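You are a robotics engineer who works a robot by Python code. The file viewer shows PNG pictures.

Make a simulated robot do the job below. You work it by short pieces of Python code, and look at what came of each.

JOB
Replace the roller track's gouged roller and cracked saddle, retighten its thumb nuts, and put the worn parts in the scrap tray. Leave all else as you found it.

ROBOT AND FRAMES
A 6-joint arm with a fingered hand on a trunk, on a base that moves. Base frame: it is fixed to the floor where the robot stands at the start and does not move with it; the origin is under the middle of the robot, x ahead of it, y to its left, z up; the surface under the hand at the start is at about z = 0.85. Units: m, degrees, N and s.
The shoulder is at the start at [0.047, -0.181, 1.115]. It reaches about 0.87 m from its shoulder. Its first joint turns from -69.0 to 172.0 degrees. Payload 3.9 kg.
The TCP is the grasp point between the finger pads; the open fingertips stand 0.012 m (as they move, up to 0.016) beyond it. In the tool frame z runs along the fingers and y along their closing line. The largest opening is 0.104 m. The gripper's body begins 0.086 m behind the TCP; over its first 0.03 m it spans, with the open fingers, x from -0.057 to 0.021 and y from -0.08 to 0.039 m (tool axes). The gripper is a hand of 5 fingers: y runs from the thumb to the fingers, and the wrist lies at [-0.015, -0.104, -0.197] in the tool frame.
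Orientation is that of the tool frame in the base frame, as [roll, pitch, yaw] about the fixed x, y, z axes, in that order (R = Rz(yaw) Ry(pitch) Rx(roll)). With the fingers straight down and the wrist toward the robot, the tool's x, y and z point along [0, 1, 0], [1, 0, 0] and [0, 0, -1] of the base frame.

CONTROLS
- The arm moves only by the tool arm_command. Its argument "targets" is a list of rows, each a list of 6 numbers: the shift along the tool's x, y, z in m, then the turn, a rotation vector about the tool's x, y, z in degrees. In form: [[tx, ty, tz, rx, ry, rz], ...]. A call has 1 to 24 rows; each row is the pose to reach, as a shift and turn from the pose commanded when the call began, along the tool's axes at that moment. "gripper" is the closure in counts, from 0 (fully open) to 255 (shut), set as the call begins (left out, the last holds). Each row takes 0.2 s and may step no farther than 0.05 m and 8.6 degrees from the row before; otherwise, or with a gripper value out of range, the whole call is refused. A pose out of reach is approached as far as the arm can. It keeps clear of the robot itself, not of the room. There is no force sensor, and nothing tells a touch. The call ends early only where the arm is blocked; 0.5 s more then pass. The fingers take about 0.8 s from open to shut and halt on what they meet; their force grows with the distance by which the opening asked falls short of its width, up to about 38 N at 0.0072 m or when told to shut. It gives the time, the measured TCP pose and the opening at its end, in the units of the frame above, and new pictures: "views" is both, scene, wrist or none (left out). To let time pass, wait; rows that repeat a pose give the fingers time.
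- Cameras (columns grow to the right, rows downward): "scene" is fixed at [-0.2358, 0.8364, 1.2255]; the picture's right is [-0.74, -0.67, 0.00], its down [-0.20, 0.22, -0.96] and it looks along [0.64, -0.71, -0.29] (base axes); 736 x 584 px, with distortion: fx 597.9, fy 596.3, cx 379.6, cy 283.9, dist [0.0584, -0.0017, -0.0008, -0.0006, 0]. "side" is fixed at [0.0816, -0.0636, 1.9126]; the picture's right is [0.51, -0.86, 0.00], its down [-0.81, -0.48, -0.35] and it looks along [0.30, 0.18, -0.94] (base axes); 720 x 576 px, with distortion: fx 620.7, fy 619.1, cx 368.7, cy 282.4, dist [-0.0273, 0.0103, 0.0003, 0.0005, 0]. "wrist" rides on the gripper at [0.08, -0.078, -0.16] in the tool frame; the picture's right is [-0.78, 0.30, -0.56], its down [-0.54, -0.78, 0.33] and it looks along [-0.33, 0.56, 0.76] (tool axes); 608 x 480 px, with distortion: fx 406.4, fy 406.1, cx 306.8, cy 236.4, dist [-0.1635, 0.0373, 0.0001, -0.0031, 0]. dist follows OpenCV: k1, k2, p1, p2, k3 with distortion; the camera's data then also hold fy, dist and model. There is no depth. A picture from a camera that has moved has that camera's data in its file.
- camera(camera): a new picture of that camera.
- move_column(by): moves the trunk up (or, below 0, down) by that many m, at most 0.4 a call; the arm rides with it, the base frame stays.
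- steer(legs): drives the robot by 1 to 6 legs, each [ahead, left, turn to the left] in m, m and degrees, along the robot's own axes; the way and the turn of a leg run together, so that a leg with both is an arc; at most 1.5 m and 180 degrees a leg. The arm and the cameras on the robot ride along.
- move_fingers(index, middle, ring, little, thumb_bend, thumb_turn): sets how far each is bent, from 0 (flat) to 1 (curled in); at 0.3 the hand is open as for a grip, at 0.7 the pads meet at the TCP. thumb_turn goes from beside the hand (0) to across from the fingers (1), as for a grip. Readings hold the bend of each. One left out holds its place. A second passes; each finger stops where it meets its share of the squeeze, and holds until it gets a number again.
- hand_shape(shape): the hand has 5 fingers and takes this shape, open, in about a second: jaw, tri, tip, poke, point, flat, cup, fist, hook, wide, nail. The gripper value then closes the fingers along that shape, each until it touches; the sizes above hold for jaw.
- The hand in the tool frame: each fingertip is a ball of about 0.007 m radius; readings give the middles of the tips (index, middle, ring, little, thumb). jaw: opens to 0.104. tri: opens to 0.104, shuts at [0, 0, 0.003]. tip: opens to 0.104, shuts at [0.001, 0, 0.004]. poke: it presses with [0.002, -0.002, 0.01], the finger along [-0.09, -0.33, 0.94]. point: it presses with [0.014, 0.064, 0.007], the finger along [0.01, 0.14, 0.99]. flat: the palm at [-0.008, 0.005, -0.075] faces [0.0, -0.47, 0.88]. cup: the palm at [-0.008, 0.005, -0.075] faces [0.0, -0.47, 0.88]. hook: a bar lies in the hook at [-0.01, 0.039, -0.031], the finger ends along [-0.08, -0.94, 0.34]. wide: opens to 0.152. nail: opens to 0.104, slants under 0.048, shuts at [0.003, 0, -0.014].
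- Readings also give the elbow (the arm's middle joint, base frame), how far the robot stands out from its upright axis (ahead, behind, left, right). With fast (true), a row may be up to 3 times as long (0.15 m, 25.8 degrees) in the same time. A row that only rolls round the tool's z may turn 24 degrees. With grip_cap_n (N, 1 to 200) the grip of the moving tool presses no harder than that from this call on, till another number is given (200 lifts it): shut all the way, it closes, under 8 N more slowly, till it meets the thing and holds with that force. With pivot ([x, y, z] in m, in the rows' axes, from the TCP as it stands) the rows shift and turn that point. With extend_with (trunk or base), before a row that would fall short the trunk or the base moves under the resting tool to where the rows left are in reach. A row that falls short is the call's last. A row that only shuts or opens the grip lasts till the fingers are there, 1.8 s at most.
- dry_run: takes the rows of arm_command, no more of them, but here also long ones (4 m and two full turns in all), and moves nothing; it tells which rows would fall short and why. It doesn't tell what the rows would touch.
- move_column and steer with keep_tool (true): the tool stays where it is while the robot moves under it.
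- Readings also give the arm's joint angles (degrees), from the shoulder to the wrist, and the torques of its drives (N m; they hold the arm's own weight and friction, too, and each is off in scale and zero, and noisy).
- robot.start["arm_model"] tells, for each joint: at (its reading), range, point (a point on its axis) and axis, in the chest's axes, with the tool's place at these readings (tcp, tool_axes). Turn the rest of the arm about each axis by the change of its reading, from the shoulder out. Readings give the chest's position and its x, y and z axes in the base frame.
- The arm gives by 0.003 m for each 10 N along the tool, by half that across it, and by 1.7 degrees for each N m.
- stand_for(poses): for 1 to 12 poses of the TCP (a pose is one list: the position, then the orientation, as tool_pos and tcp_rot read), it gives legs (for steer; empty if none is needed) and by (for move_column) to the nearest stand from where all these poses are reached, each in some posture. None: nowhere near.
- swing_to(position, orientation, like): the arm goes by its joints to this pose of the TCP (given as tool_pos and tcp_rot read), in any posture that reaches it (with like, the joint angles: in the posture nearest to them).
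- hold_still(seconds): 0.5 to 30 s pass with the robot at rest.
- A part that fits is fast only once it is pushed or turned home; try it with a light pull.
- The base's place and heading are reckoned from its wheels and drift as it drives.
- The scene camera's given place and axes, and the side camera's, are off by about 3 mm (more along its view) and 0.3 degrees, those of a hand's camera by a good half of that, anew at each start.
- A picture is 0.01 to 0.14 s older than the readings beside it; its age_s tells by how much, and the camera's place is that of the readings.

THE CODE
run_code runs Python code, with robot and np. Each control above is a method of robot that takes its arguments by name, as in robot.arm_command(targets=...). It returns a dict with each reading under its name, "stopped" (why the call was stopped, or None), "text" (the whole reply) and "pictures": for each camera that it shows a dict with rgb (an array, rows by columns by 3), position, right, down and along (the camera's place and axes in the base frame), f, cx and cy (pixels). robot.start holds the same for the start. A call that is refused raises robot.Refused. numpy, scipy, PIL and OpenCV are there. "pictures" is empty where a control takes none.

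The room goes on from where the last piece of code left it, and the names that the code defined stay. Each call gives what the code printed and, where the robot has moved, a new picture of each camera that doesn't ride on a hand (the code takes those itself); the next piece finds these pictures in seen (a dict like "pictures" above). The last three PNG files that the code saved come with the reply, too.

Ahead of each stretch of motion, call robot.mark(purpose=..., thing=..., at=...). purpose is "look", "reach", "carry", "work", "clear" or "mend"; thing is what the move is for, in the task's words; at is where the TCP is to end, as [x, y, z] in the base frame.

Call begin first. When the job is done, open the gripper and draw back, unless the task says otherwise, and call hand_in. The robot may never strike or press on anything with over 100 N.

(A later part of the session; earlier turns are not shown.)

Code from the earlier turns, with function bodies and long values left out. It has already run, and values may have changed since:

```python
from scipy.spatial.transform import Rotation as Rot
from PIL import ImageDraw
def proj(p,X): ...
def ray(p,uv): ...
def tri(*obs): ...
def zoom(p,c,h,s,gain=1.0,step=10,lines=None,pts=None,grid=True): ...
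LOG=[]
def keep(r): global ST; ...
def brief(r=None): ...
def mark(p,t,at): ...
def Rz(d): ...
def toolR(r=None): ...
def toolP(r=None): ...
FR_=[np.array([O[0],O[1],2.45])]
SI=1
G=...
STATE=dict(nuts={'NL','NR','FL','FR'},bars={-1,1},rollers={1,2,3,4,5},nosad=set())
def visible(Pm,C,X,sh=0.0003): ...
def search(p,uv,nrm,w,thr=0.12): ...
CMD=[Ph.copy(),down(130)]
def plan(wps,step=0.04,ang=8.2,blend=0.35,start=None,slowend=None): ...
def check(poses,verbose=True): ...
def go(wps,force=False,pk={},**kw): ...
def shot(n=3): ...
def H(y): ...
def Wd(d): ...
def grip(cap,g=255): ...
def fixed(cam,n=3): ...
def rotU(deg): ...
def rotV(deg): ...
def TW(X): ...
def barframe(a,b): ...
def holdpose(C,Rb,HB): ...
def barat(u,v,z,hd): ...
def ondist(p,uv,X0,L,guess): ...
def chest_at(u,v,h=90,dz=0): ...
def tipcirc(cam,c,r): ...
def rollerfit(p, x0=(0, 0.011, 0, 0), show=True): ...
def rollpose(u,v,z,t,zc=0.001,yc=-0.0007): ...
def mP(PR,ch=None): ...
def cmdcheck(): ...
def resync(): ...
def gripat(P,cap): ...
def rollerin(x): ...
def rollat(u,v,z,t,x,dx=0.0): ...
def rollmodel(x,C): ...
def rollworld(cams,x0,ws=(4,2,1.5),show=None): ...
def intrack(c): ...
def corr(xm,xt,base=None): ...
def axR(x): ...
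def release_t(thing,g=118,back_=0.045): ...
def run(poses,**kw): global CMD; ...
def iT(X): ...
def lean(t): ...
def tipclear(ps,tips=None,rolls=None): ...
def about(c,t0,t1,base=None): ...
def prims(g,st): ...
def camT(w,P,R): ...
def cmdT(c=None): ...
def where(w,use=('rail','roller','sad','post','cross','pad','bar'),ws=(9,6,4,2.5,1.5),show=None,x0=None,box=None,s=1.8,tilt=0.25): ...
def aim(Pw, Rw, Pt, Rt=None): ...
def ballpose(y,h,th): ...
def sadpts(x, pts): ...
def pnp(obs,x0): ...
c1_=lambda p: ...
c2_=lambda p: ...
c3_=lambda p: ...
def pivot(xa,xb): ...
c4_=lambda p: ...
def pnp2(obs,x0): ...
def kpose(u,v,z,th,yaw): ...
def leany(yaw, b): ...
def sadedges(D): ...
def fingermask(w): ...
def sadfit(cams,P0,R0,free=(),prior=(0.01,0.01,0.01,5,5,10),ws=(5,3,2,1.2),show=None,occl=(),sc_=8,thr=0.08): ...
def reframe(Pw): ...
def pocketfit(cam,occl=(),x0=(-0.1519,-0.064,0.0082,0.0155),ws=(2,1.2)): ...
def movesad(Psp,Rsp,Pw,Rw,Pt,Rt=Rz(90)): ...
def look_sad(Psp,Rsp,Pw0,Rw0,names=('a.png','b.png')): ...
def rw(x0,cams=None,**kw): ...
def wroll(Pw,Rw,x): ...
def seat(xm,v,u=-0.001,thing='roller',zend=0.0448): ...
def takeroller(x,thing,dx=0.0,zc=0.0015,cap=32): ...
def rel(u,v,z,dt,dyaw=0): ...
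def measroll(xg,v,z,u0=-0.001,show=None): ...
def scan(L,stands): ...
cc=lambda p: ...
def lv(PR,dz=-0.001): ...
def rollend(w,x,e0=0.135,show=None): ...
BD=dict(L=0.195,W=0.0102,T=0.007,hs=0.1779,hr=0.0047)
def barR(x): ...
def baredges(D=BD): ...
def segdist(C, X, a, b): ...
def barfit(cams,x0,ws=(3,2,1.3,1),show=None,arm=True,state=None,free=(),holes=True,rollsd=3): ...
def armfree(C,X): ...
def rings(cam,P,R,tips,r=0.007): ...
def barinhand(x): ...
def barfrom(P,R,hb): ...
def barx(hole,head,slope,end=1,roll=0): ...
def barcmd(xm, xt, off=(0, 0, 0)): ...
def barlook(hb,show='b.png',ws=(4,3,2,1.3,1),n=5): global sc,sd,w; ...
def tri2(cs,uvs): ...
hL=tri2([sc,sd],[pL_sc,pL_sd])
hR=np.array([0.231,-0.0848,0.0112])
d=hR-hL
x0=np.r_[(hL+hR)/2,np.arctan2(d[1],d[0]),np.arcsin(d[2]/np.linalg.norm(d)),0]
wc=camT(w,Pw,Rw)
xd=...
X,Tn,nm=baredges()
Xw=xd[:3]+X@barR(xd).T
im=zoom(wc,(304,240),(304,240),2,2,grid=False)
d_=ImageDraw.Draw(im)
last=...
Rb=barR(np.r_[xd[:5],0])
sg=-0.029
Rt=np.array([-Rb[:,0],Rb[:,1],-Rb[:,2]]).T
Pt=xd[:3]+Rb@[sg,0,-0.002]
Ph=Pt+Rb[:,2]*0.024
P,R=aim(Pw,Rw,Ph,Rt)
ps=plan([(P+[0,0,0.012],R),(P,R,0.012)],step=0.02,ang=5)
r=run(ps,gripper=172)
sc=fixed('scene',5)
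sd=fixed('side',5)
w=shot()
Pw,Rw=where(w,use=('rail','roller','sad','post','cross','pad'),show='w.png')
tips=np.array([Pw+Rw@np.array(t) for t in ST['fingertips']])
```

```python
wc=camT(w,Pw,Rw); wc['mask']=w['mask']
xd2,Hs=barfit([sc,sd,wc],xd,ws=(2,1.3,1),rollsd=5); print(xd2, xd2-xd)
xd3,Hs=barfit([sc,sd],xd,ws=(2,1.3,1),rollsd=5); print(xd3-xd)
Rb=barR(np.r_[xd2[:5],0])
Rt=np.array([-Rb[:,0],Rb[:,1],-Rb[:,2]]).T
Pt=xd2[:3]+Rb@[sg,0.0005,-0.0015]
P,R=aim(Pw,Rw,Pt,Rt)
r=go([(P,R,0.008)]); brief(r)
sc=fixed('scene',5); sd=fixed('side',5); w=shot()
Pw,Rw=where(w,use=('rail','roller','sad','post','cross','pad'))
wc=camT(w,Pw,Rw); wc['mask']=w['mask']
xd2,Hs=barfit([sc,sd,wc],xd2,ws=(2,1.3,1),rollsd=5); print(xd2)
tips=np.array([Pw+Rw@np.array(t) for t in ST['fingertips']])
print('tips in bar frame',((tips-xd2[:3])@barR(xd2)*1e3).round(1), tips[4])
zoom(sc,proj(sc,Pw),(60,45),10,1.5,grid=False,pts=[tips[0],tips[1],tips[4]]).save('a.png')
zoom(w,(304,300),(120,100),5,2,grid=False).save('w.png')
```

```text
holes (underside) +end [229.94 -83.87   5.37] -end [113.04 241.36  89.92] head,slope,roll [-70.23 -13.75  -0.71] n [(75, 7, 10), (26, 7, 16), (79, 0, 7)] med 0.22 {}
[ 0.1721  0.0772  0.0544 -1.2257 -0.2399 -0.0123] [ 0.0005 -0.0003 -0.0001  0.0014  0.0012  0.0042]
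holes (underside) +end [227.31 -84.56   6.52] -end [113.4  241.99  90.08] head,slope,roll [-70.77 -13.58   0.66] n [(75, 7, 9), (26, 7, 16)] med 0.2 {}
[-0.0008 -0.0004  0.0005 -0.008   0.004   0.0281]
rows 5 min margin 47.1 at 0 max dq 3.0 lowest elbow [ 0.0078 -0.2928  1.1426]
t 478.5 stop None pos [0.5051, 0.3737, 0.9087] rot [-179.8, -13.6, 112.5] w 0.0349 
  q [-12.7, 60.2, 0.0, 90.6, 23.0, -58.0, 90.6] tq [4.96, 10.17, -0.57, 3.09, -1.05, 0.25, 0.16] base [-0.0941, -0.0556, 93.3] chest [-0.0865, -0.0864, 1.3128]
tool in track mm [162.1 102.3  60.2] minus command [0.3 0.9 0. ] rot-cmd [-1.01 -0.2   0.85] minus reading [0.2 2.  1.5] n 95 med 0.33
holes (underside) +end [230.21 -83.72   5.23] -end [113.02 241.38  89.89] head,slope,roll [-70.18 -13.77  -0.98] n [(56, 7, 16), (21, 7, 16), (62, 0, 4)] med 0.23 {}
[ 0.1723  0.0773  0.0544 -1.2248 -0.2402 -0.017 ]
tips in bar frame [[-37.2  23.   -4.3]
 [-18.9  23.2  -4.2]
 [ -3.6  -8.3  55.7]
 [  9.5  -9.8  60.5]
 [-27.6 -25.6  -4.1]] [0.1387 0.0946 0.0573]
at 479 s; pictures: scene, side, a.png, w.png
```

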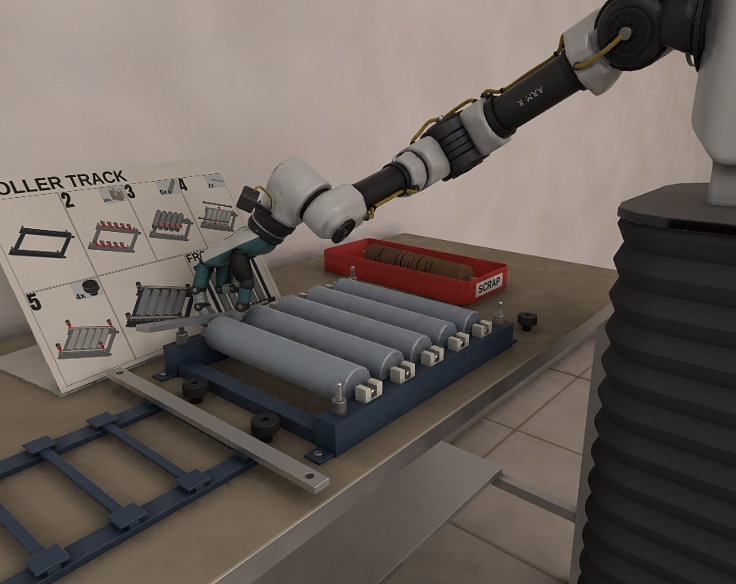

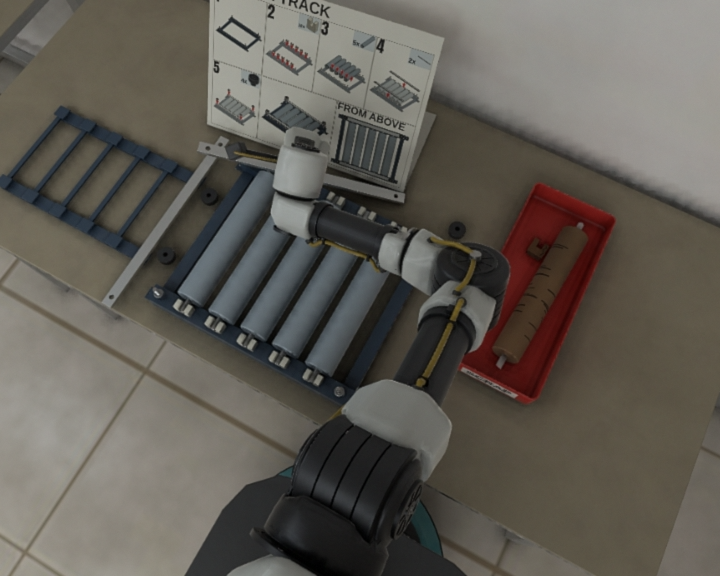

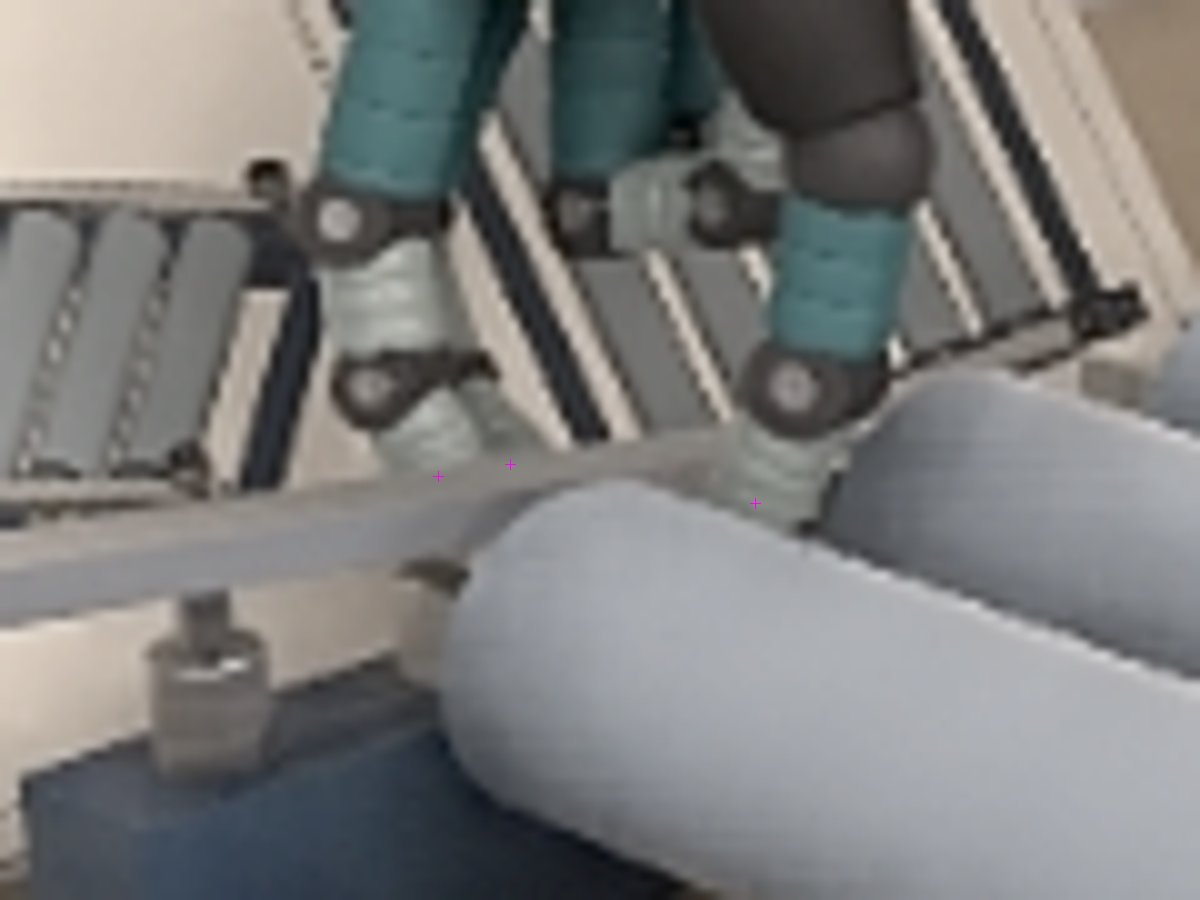

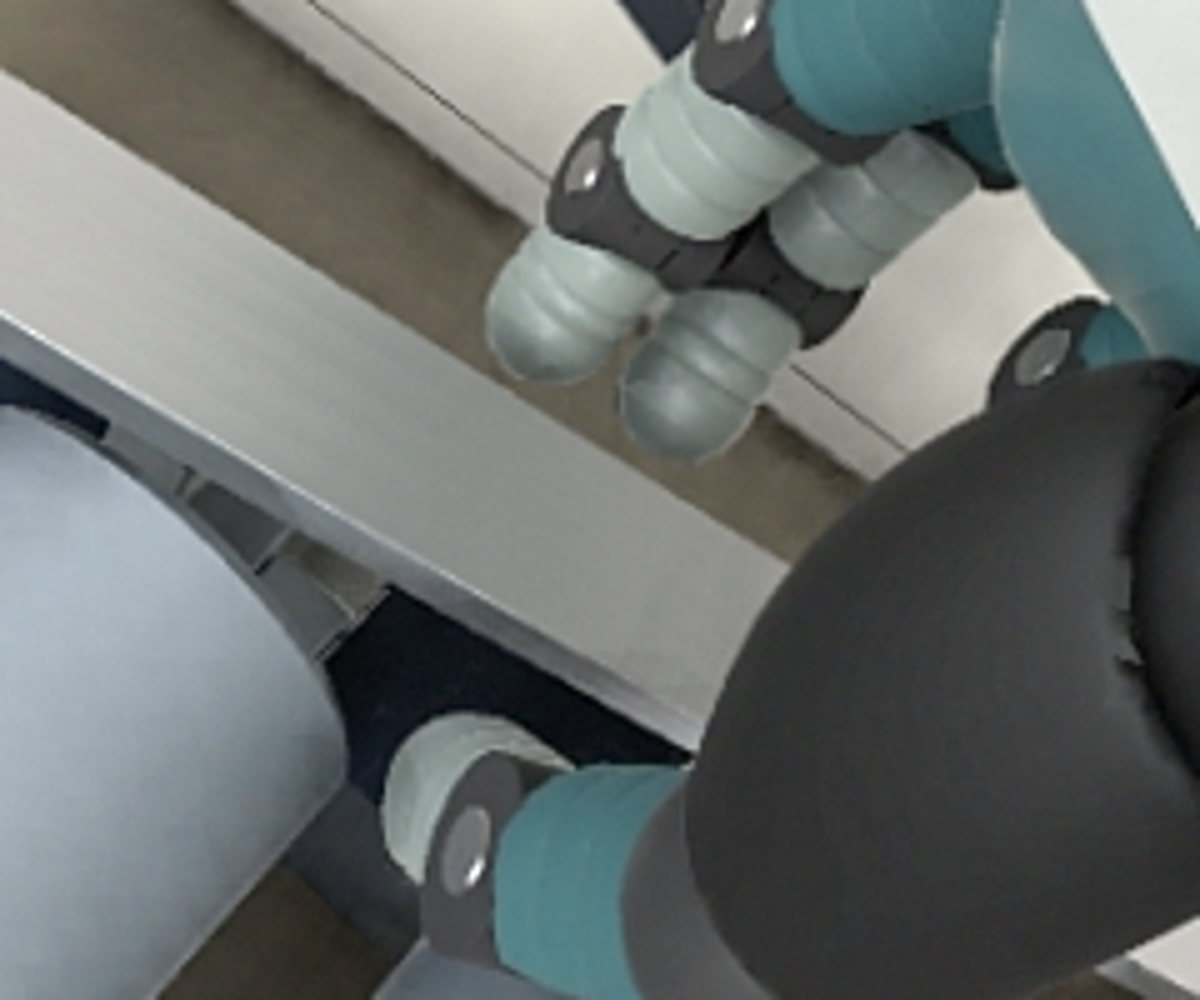

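```python
Rb=barR(xd2)
r=gripat(CMD[0]+Wd(Rb@[-0.0005,0.0011,-0.0007]),30); brief(r)
def gripcheck(x0,use=('rail','roller','sad','post','cross','pad'),ws=(3,2,1.3,1),show=None,n=5):
    global sc,sd,w,wc,Pw,Rw
    sc=fixed('scene',n); sd=fixed('side',n); w=shot()
    Pw,Rw=where(w,use=use)
    wc=camT(w,Pw,Rw); wc['mask']=w['mask']
    x,Hs=barfit([sc,sd,wc],x0,ws=ws,rollsd=5,show=show)
    tips=np.array([Pw+Rw@np.array(t) for t in ST['fingertips']])[[0,1,4]]
    print('tips in bar frame',((tips-x[:3])@barR(x)*1e3).round(1).tolist())
    zoom(sc,proj(sc,Pw),(60,45),10,1.5,grid=False,pts=list(tips)).save('a.png')
    zoom(w,(304,300),(120,100),5,2,grid=False).save('w.png')
    return x,Hs
xd4,Hs=gripcheck(xd2)
print(np.array(ST['fingertips'])*1e3)
```

```text
t 480.5 stop None pos [0.5073, 0.3758, 0.908] rot [-179.8, -13.6, 112.6] w 0.0124 
  q [-11.7, 59.5, 0.0, 89.8, 22.8, -58.0, 89.4] tq [4.66, 10.17, -0.58, 4.15, -0.82, 0.44, 0.21] base [-0.0941, -0.0556, 93.3] chest [-0.0862, -0.0868, 1.3128]
tool in track mm [164.  103.6  59.2] minus command [ 1.4  1.2 -0.4] rot-cmd [-0.86 -0.16  0.79] minus reading [-0.2  1.3  1.2] n 98 med 0.28
holes (underside) +end [224.48 -86.7    4.81] -end [116.82 241.66  89.56] head,slope,roll [-71.85 -13.78  -1.98] n [(49, 8, 5), (18, 7, 16), (64, 0, 7)] med 0.18 {}
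tips in bar frame [[-39.1, 13.7, -6.0], [-15.5, 14.1, -5.5], [-28.7, -14.7, -4.1]]
[[  9.9  12.1   4.6]
 [-13.7  12.    4.2]
 [-24.3  -6.9 -62.9]
 [-36.   -7.2 -67.7]
 [  0.1 -16.4   2.1]]
at 480 s; pictures: scene, side, a.png, w.png
```

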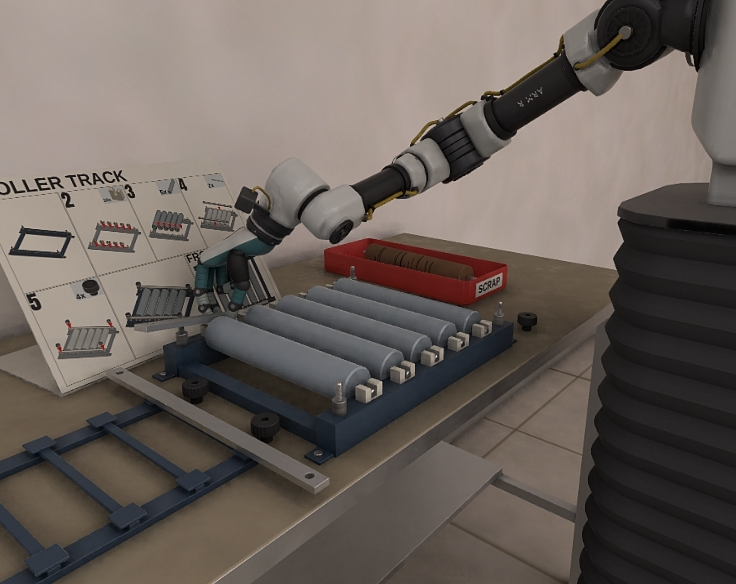

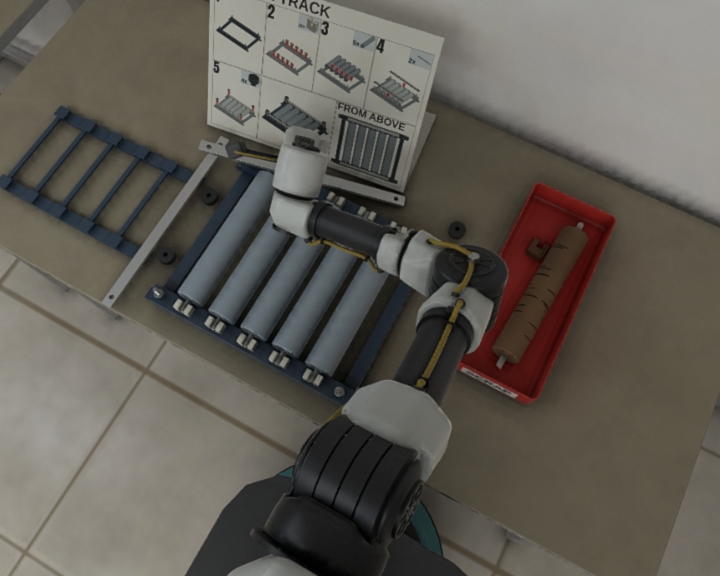

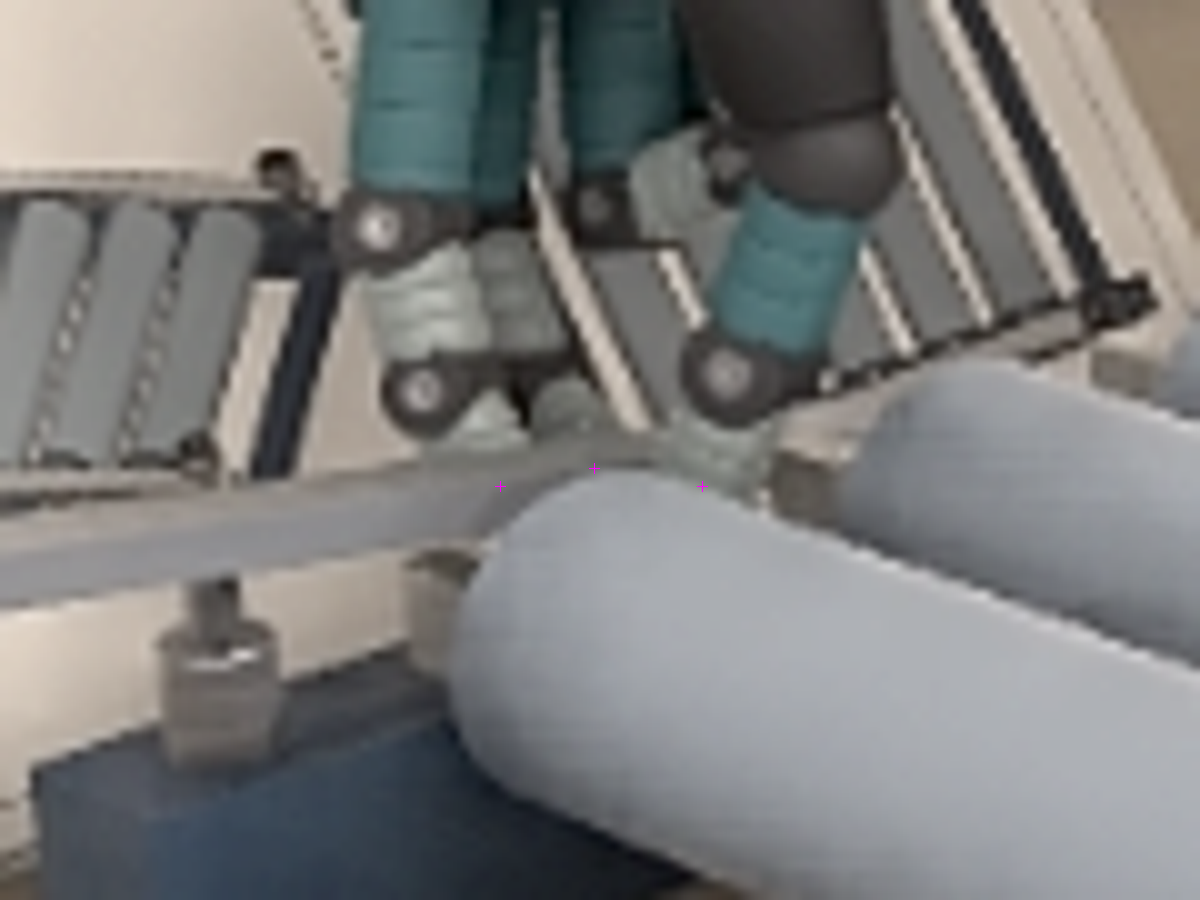

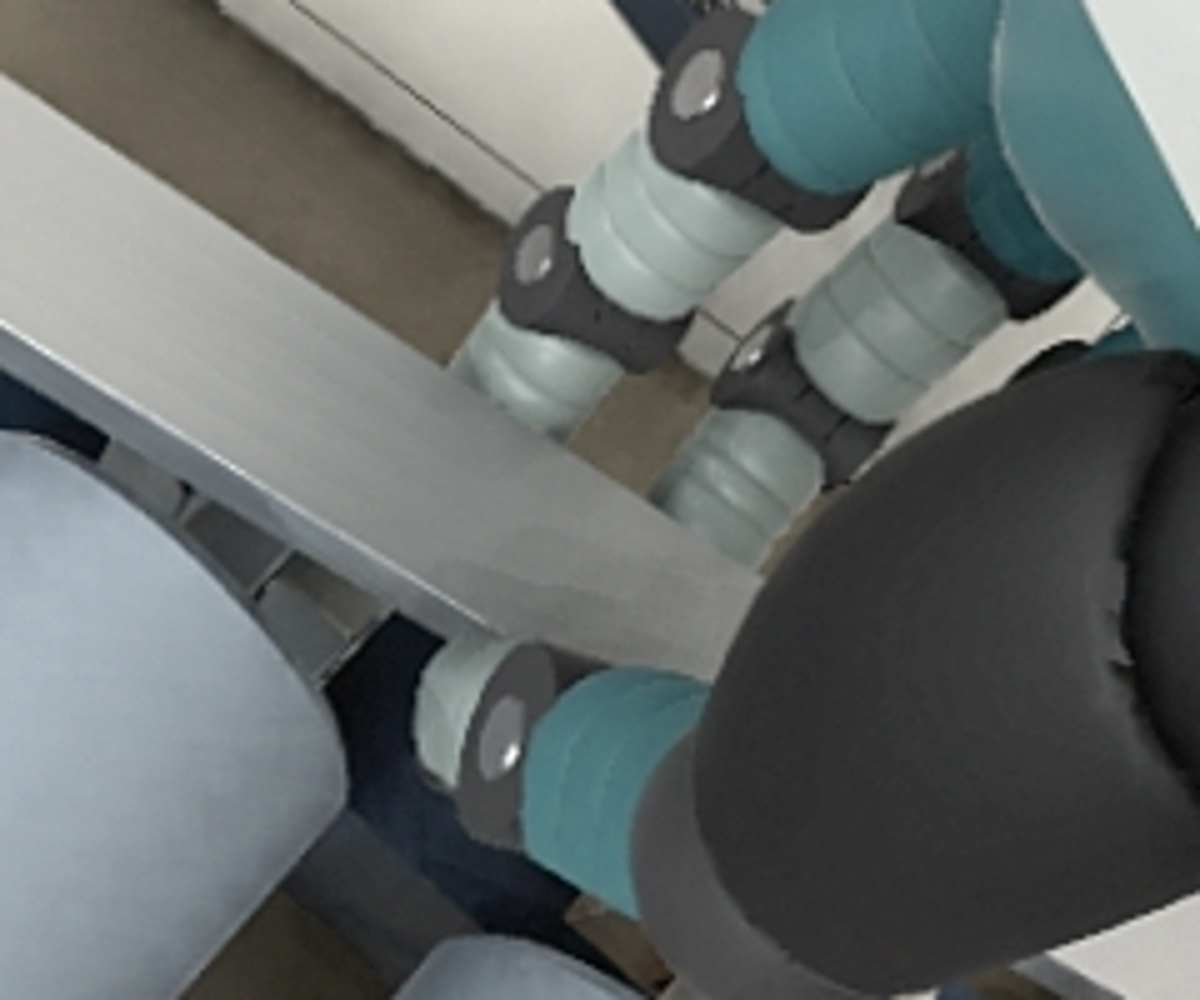

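```python
def barinhand2(x,P,R): return R.T@(x[:3]-P), R.T@barR(x)
hb=barinhand2(xd4,Pw,Rw); print(hb)
mark('mend','far retaining bar',TW([0.152,0.029,0.064]))
xt=xd4.copy(); xt[4]=np.radians(1.5); xt[5]=0
Rt=barR(xt)@hb[1].T
Pt=Pw+[-0.002,-0.004,0.046]
P,R=aim(Pw,Rw,Pt,Rt)
r=go([(P,R)],pk=dict(step=0.008,ang=2.6)); brief(r)
Pr=iT(toolP())+[0,0.0015,0.001]; Rr=Rz(-FR_[SI][2])@toolR()
x0=barfrom(Pr,Rr,hb); x0[4]-=np.radians(3); x0[2]-=0.0015
x5,Hs=gripcheck(x0,ws=(6,4,3,2,1.3,1),show='b.png')
print(np.array(ST['fingertips'])*1e3, barinhand2(x5,Pw,Rw))
```

```text
(array([-0.0289, -0.0023, -0.0016]), array([[-0.9998, -0.0219, -0.0033],
       [-0.0219,  0.9995,  0.0237],
       [ 0.0028,  0.0238, -0.9997]]))
rows 8 min margin 34.0 at 7 max dq 4.0 lowest elbow [-0.0088 -0.2518  1.1204]
t 482.6 stop None pos [0.5057, 0.3731, 0.9553] rot [178.4, 1.7, 112.8] w 0.0102 
  q [1.8, 54.0, 0.0, 91.3, 16.4, -81.8, 73.2] tq [6.85, 10.22, -0.79, 4.12, -1.27, 0.18, 0.12] base [-0.0941, -0.0556, 93.3] chest [-0.085, -0.0862, 1.3127]
tool in track mm [160.8 101.1 104.9] minus command [ 0.2  2.7 -0.7] rot-cmd [-0.7  -0.13  0.65] minus reading [-1.7  1.4 -0.4] n 119 med 0.27
holes (underside) +end [229.94 -92.06  93.41] -end [110.6  243.03 101.75] head,slope,roll [-70.4   -1.34  -4.03] n [(64, 18, 27), (28, 16, 12), (29, 0, 0)] med 0.28 {}
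tips in bar frame [[-38.9, 10.6, -3.9], [-17.1, 12.4, -3.0], [-27.5, -16.9, -4.0]]
[[ 11.7  10.9   4.1]
 [-10.1  12.9   4.4]
 [-24.9  -3.6 -65.8]
 [-36.9  -5.9 -71. ]
 [  0.1 -16.4   2.1]] (array([-0.0274,  0.0009,  0.0011]), array([[-0.9988,  0.0079, -0.0492],
       [ 0.0031,  0.9952,  0.0974],
       [ 0.0497,  0.0972, -0.994 ]]))
at 483 s; pictures: scene, side, b.png, a.png, w.png
```

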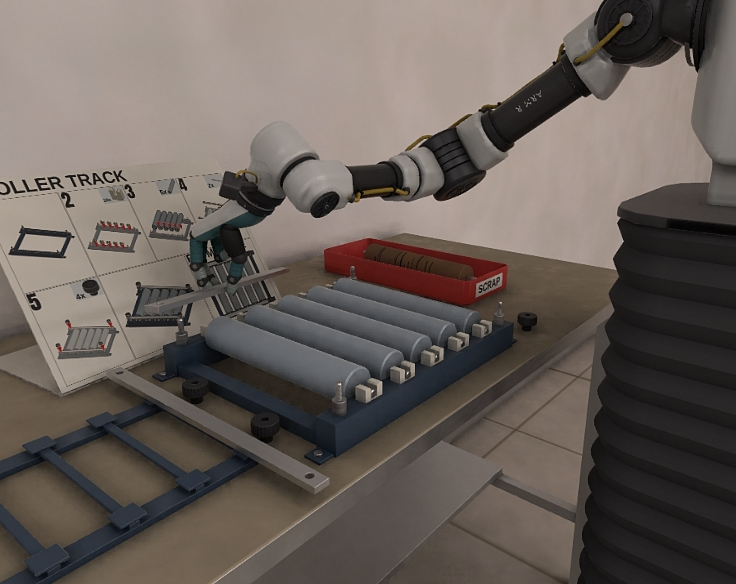

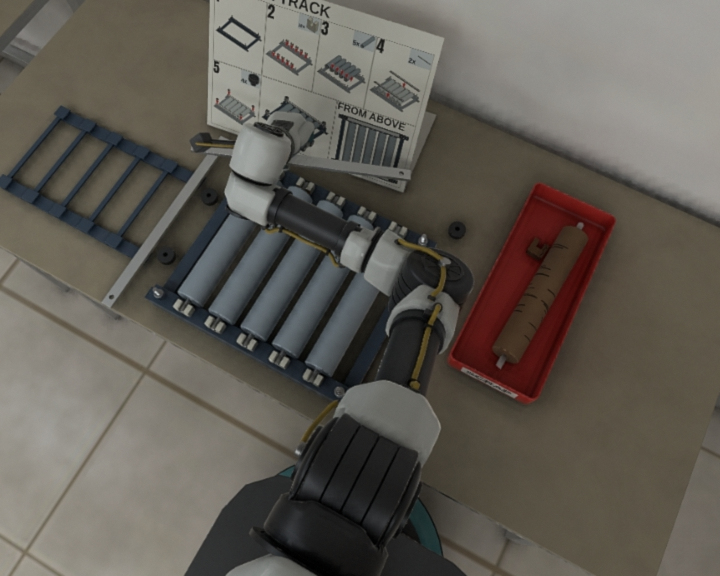

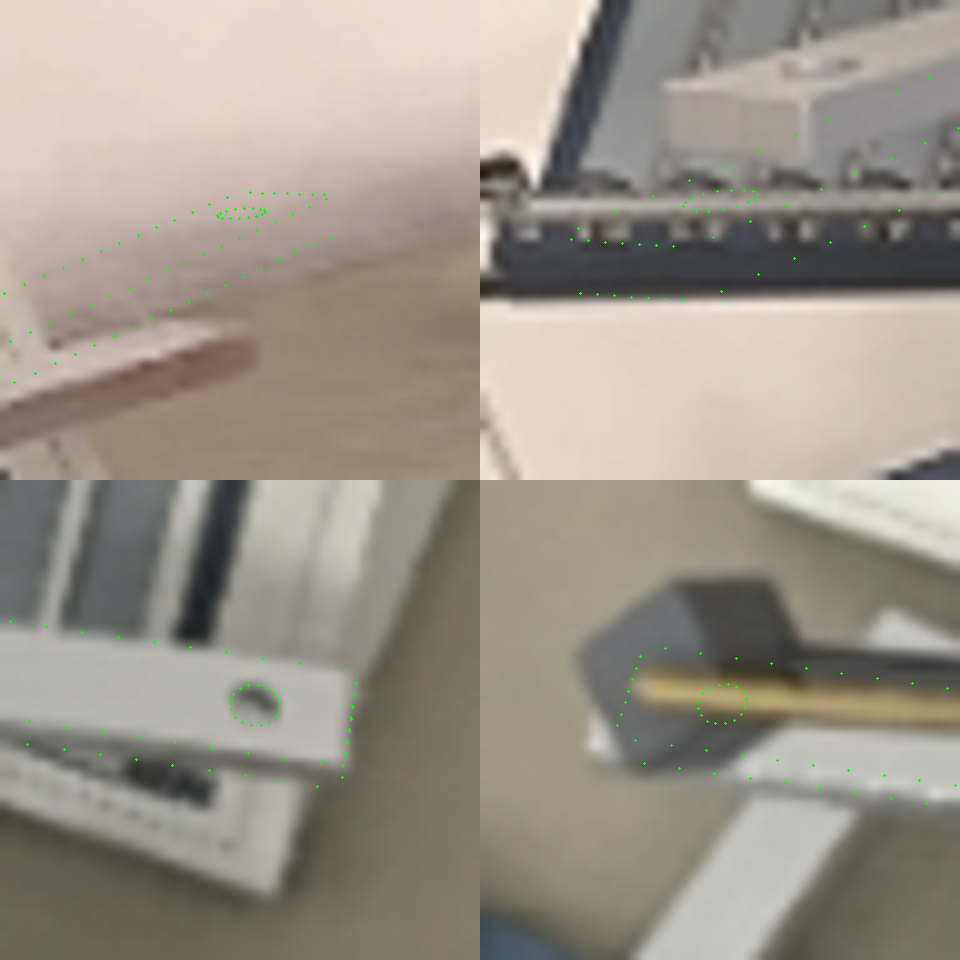

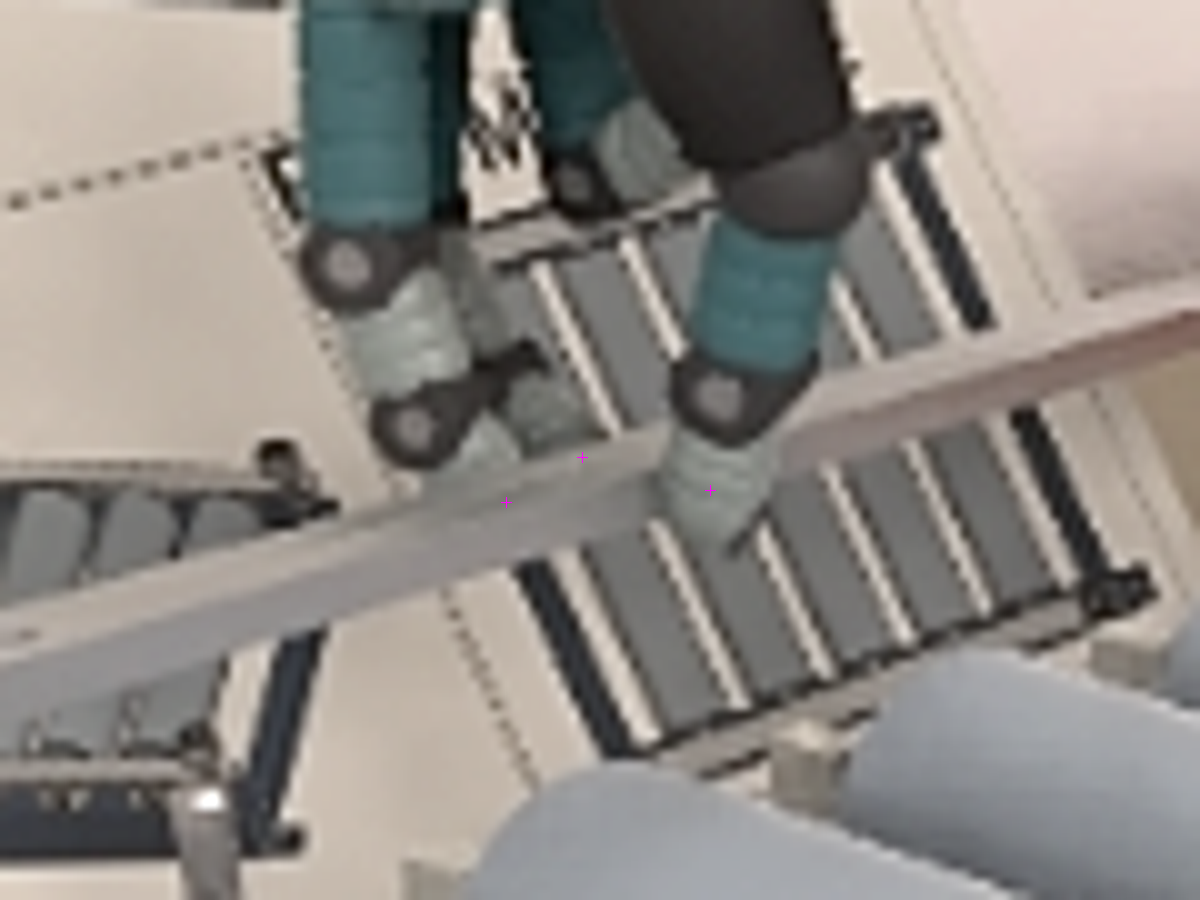

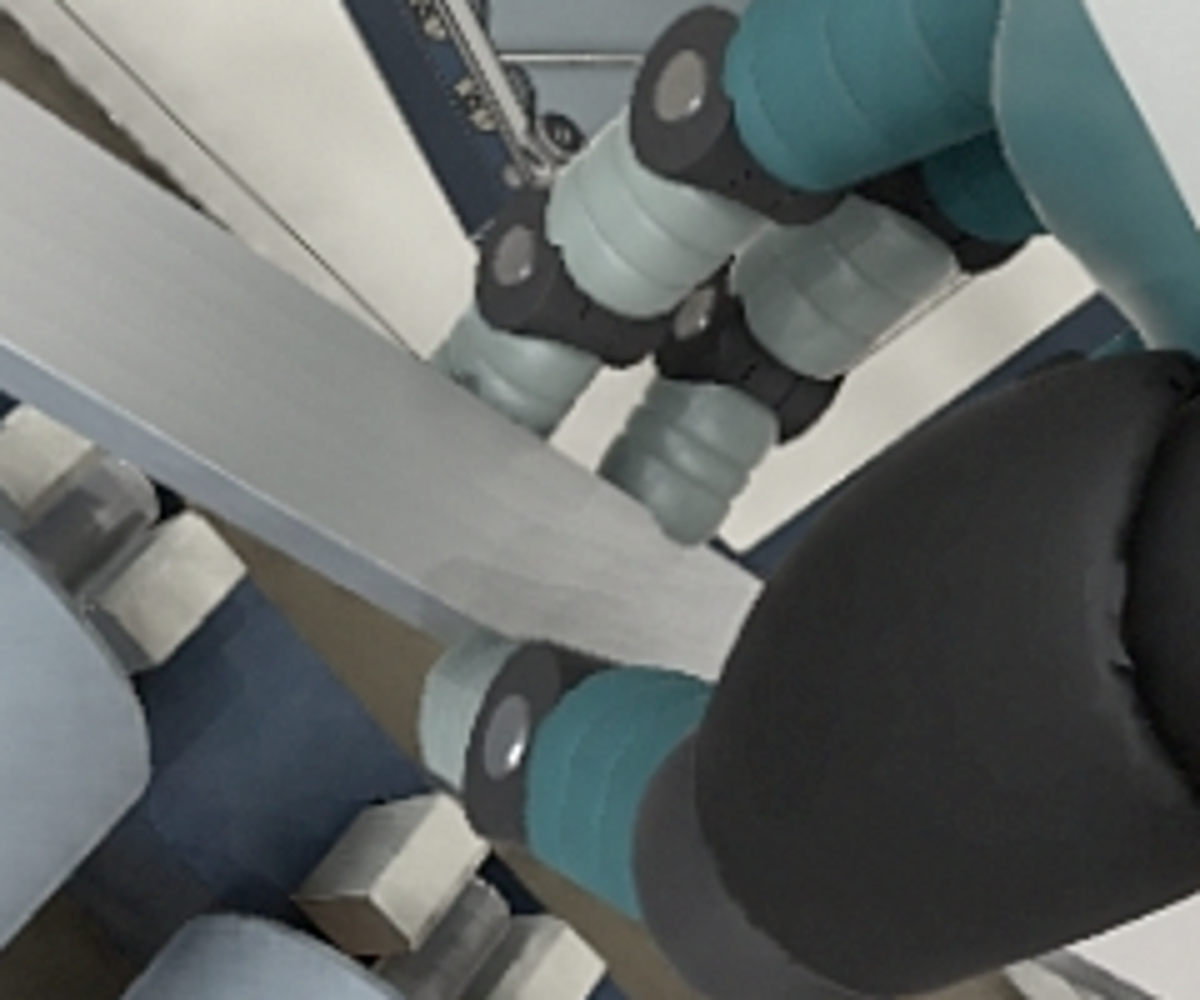

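```python
import io,contextlib
def barscore(cams,x):
    X,Tn,nm=baredges(); R=barR(x); Xw=x[:3]+X@R.T; out=[]
    Pm=[(p[0],p[1]-[0,0,G['z0']])+p[2:] for p in prims(G,STATE) if p[-1]!='bar' and not(p[-1]=='obst' and p[0]=='box')]
    for c in cams:
        uv=proj(c,Xw); Hh_,Ww=c['rgb'].shape[:2]; B=[('box',np.array([0,0,-BD['T']/2]),np.array([BD['L'],BD['W'],BD['T']/2]),'b')]
        k=visible(B,(c['position']-x[:3])@R,X,0.0003)&visible(Pm,c['position'],Xw,0.0005)&(uv[:,0]>6)&(uv[:,0]<Ww-7)&(uv[:,1]>6)&(uv[:,1]<Hh_-7)&((Xw-c['position'])@c['along']>0.65*np.linalg.norm(Xw-c['position'],axis=1))
        if 'mask' in c: k[k]&=c['mask'][uv[k,1].astype(int),uv[k,0].astype(int)]==0
        else: k&=armfree(c['position'],Xw)
        idx=np.where(k)[0]
        if len(idx)==0: out.append(0); continue
        t=proj(c,Xw[idx]+1e-4*Tn[idx]@R.T)-uv[idx]; t/=np.linalg.norm(t,axis=1,keepdims=True); nr=np.stack([-t[:,1],t[:,0]],1)
        off,ok=search(c,uv[idx],nr,2,0.15); out.append(int((ok&(np.abs(off)<(0.8 if 'mask' in c else 0.45))).sum()))
    return out
def barmulti(cams,x0,P,slopes=(-4,-2,0,2),heads=(0,),show='b.png',verbose=True):
    res=[]
    for ds in slopes:
      for dh in heads:
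        Rb=barR(x0); dR=Rz(dh)@Rot.from_rotvec(Rb[:,1]*np.radians(-ds)).as_matrix()
        xx=barfrom(P,dR,(x0[:3]-P,Rb))
        with contextlib.redirect_stdout(io.StringIO()): x,Hs=barfit(cams,xx,ws=(4,3,2,1.3,1),rollsd=5)
        s=barscore(cams,x); res.append((sum(s),x)); 
        if verbose: print(ds,dh,s,(Hs*1e3).round(1).tolist(),np.degrees(x[3:]).round(2))
    x=max(res,key=lambda r:r[0])[1]
    return barfit(cams,x,ws=(1.3,1),rollsd=5,show=show)
x5,Hs=barmulti([sc,sd,wc],x0,Pw,slopes=(-2,-3,-4,-5,-6))
tips=np.array([Pw+Rw@np.array(t) for t in ST['fingertips']])[[0,1,4]]
print('tips in bar frame',((tips-x5[:3])@barR(x5)*1e3).round(1).tolist(),barinhand2(x5,Pw,Rw))
```

```text
-2 0 [51, 20, 4] [[229.3, -91.7, 85.0], [113.5, 243.8, 109.8]] [-70.95  -3.99  -1.71]
-3 0 [59, 18, 11] [[223.4, -94.9, 86.1], [112.5, 242.1, 113.0]] [-71.78  -4.34  -5.25]
-4 0 [162, 22, 11] [[224.0, -94.6, 81.1], [109.9, 240.3, 118.7]] [-71.18  -6.06 -20.06]
-5 0 [161, 21, 12] [[224.0, -94.5, 81.1], [109.8, 240.4, 118.7]] [-71.16  -6.07 -20.06]
-6 0 [63, 19, 12] [[222.1, -94.5, 76.5], [111.8, 241.1, 119.1]] [-71.81  -6.87  -3.93]
holes (underside) +end [223.99 -94.57  81.11] -end [109.81 240.3  118.71] head,slope,roll [-71.17  -6.07 -20.21] n [(156, 13, 32), (6, 6, 15), (20, 0, 1)] med 0.16 {}
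tips in bar frame [[-40.2, 14.6, -5.2], [-18.6, 15.7, -2.0], [-28.6, -12.0, -12.0]] (array([-0.0294, -0.0012, -0.0008]), array([[-0.9912,  0.037 , -0.1268],
       [-0.0126,  0.9291,  0.3697],
       [ 0.1314,  0.3681, -0.9205]]))
at 483 s; pictures: b.png
```

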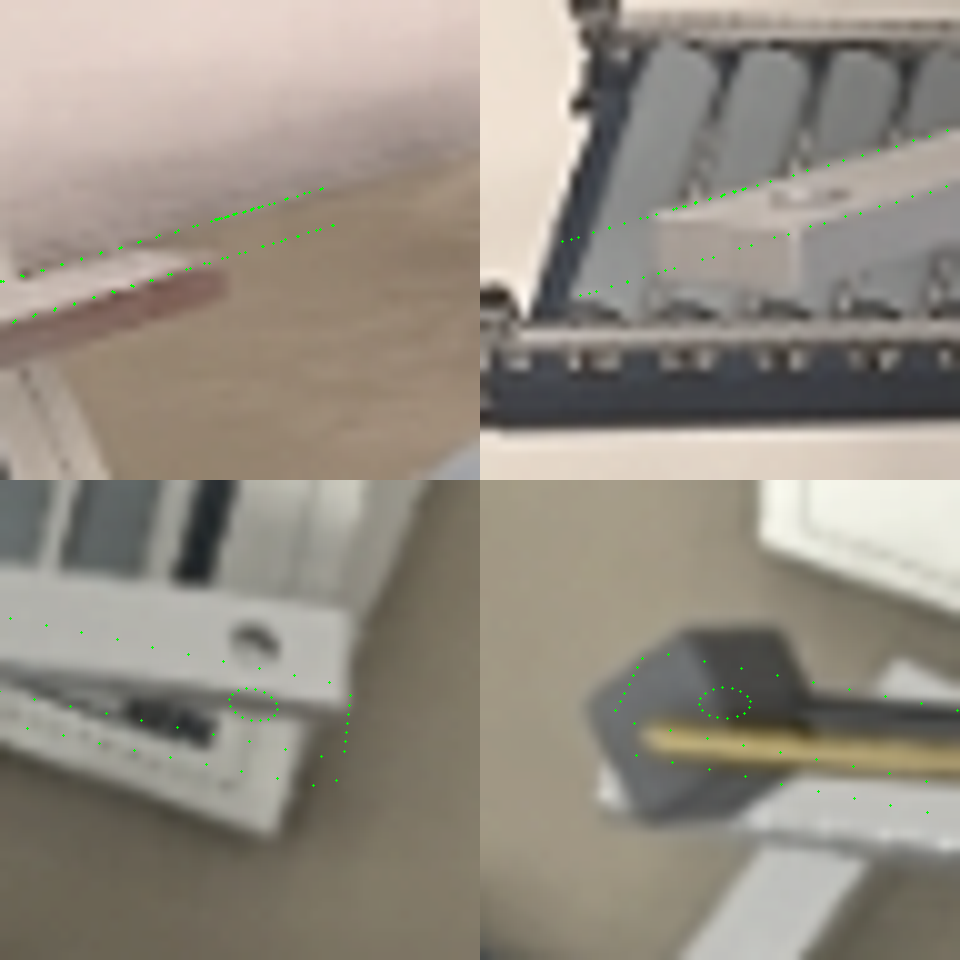

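```python
def tilepx(c,h,xy):
    ctr=proj(c,h); return (int(ctr[0]-24)+xy[0]/10-0.5,int(ctr[1]-24)+xy[1]/10-0.5)
hR,e=tri((sc,tilepx(sc,Hs[0],(165,259))),(sd,tilepx(sd,Hs[0],(255,644-480)))); print(hR,e)
uL=tilepx(sc,Hs[1],(810-480,195)); d=ray(sc,uL)
ts=np.linspace(0.5,1.0,2001); Xs=sc['position']+ts[:,None]*d; i=np.abs(np.linalg.norm(Xs-hR,axis=1)-0.3558).argmin(); hL=Xs[i]; print(hL)
d=hR-hL
x0=np.r_[(hL+hR)/2,np.arctan2(d[1],d[0]),np.arcsin(d[2]/np.linalg.norm(d)),0]
x5,Hs=barfit([sc,sd,wc],x0,ws=(2,1.3,1),rollsd=3,show='b.png'); print(barscore([sc,sd,wc],x5))
print('tips in bar frame',((tips-x5[:3])@barR(x5)*1e3).round(1).tolist(),barinhand2(x5,Pw,Rw))
X,Tn,nm=baredges(); Xw=x5[:3]+X@barR(x5).T
im=zoom(wc,(304,240),(304,240),2,2,grid=False); d_=ImageDraw.Draw(im)
for a,b in proj(wc,Xw): d_.ellipse([a*2,b*2,a*2+2,b*2+2],fill=(0,255,0))
im.save('w.png')
```

```text
[ 0.2415 -0.0878  0.0783] [array([-0.7, -0.3]), array([0.1, 0.7])]
[0.099  0.2346 0.1272]
holes (underside) +end [242.   -86.59  70.12] -end [ 99.76 235.8  119.36] head,slope,roll [-66.19  -7.95  -1.27] n [(125, 19, 18), (32, 11, 12), (58, 0, 0)] med 0.21 {}
[138, 37, 56]
tips in bar frame [[-39.4, 13.4, -6.1], [-17.8, 13.6, -2.7], [-30.3, -14.9, -3.9]] (array([-0.0292,  0.0008,  0.004 ]), array([[-0.9834,  0.0813, -0.1621],
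       [ 0.0725,  0.9956,  0.0597],
       [ 0.1663,  0.0469, -0.985 ]]))
at 483 s; pictures: b.png, w.png
```

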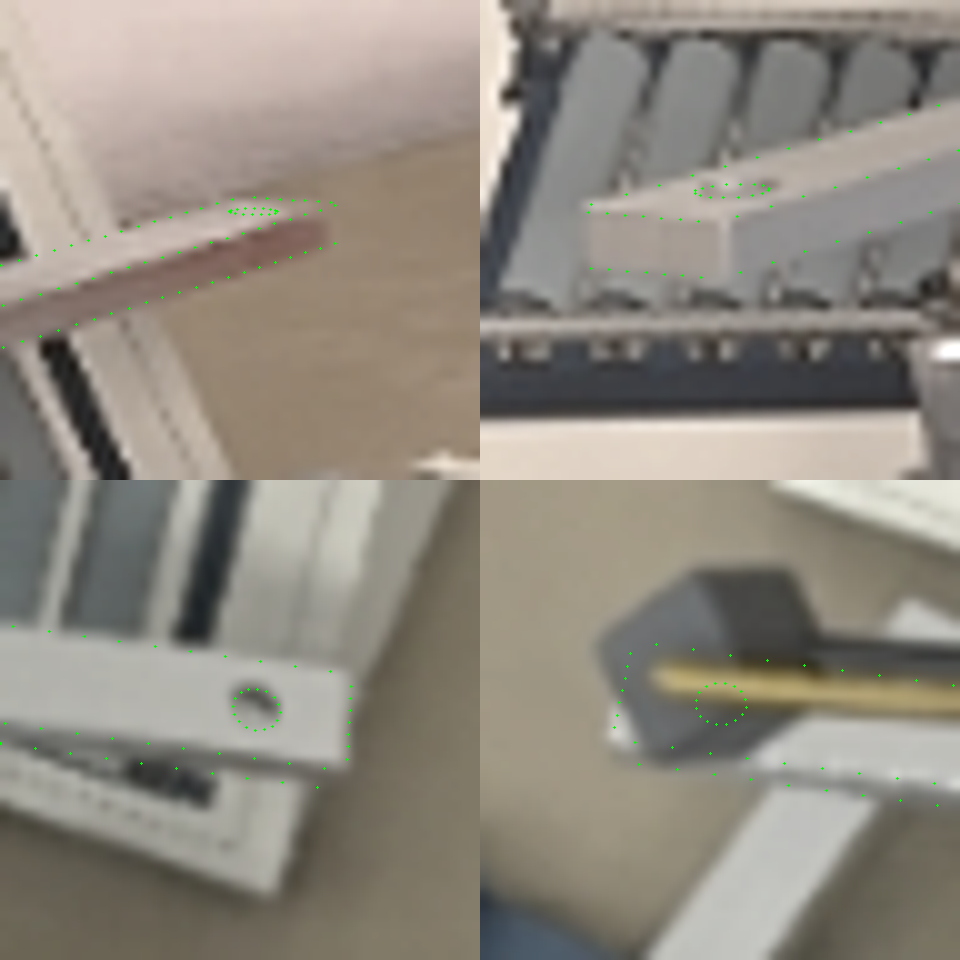

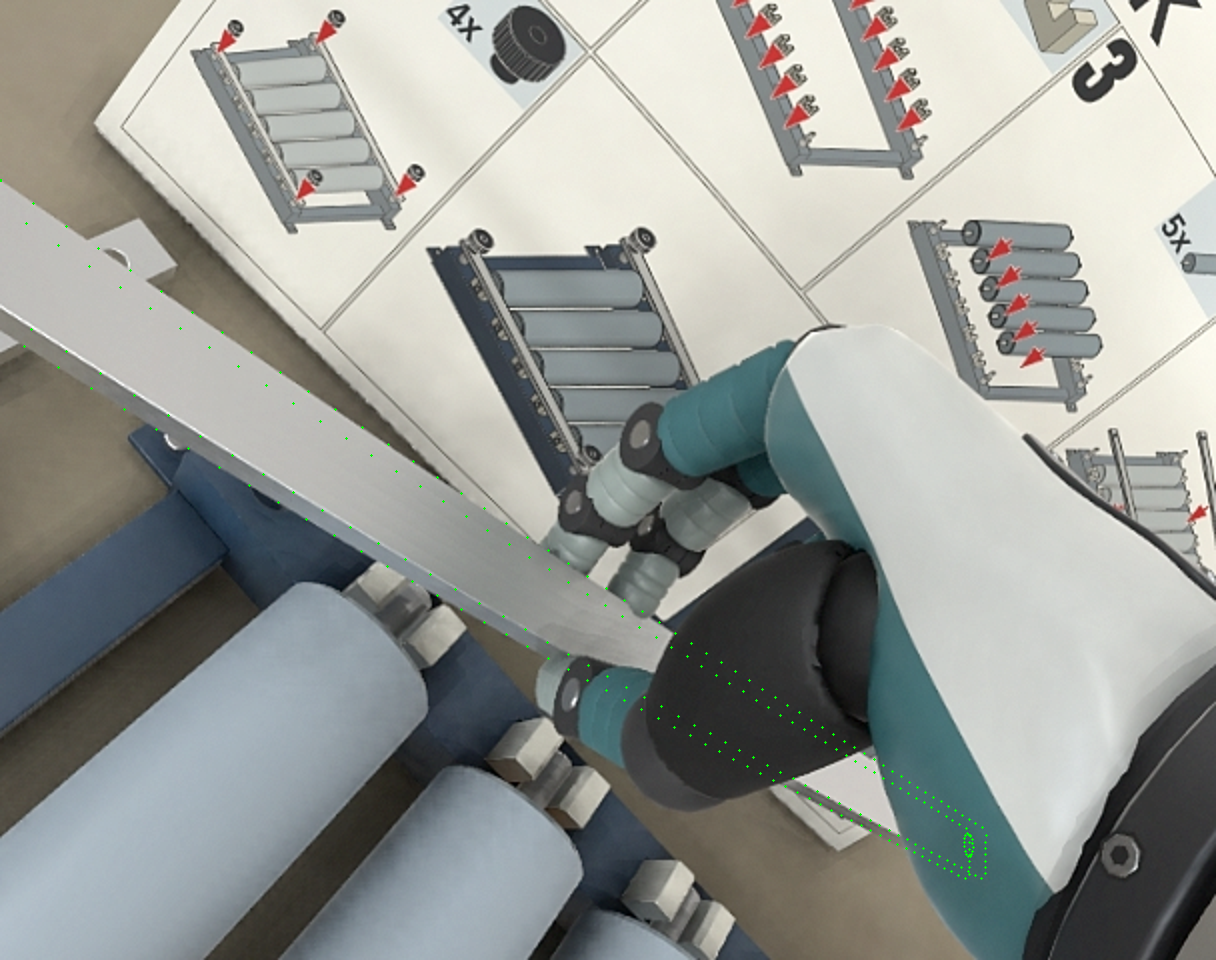

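```python
t0=ST['clock']
r=keep(robot.hold_still(seconds=0.5)); brief(r)
sc=fixed('scene',3); sd=fixed('side',3); w=shot(1); wc=camT(w,Pw,Rw); wc['mask']=w['mask']
x6,Hs=barfit([sc,sd,wc],x5,ws=(2,1.3,1),rollsd=3); print(barscore([sc,sd,wc],x6), ST['clock']-t0)
print(np.array(ST['fingertips'])*1e3)
```

```text
t 483.1 stop None pos [0.5056, 0.3734, 0.9551] rot [178.3, 1.8, 112.6] w 0.0102 
  q [2.0, 53.9, 0.0, 91.2, 16.3, -81.8, 73.1] tq [6.28, 10.53, -0.52, 4.44, -1.2, 0.29, 0.15] base [-0.0941, -0.0556, 93.3] chest [-0.085, -0.0864, 1.3127]
holes (underside) +end [245.37 -85.26  68.08] -end [101.21 235.97 119.32] head,slope,roll [-65.83  -8.28   0.97] n [(129, 8, 8), (6, 6, 8), (22, 0, 0)] med 0.21 {}
[116, 18, 7] 0.5
[[ 11.6  12.1   4.3]
 [-10.4  11.9   3.8]
 [-24.9  -3.6 -65.8]
 [-36.9  -5.9 -71. ]
 [  1.1 -16.    2.8]]
at 483 s; pictures: scene, side
```

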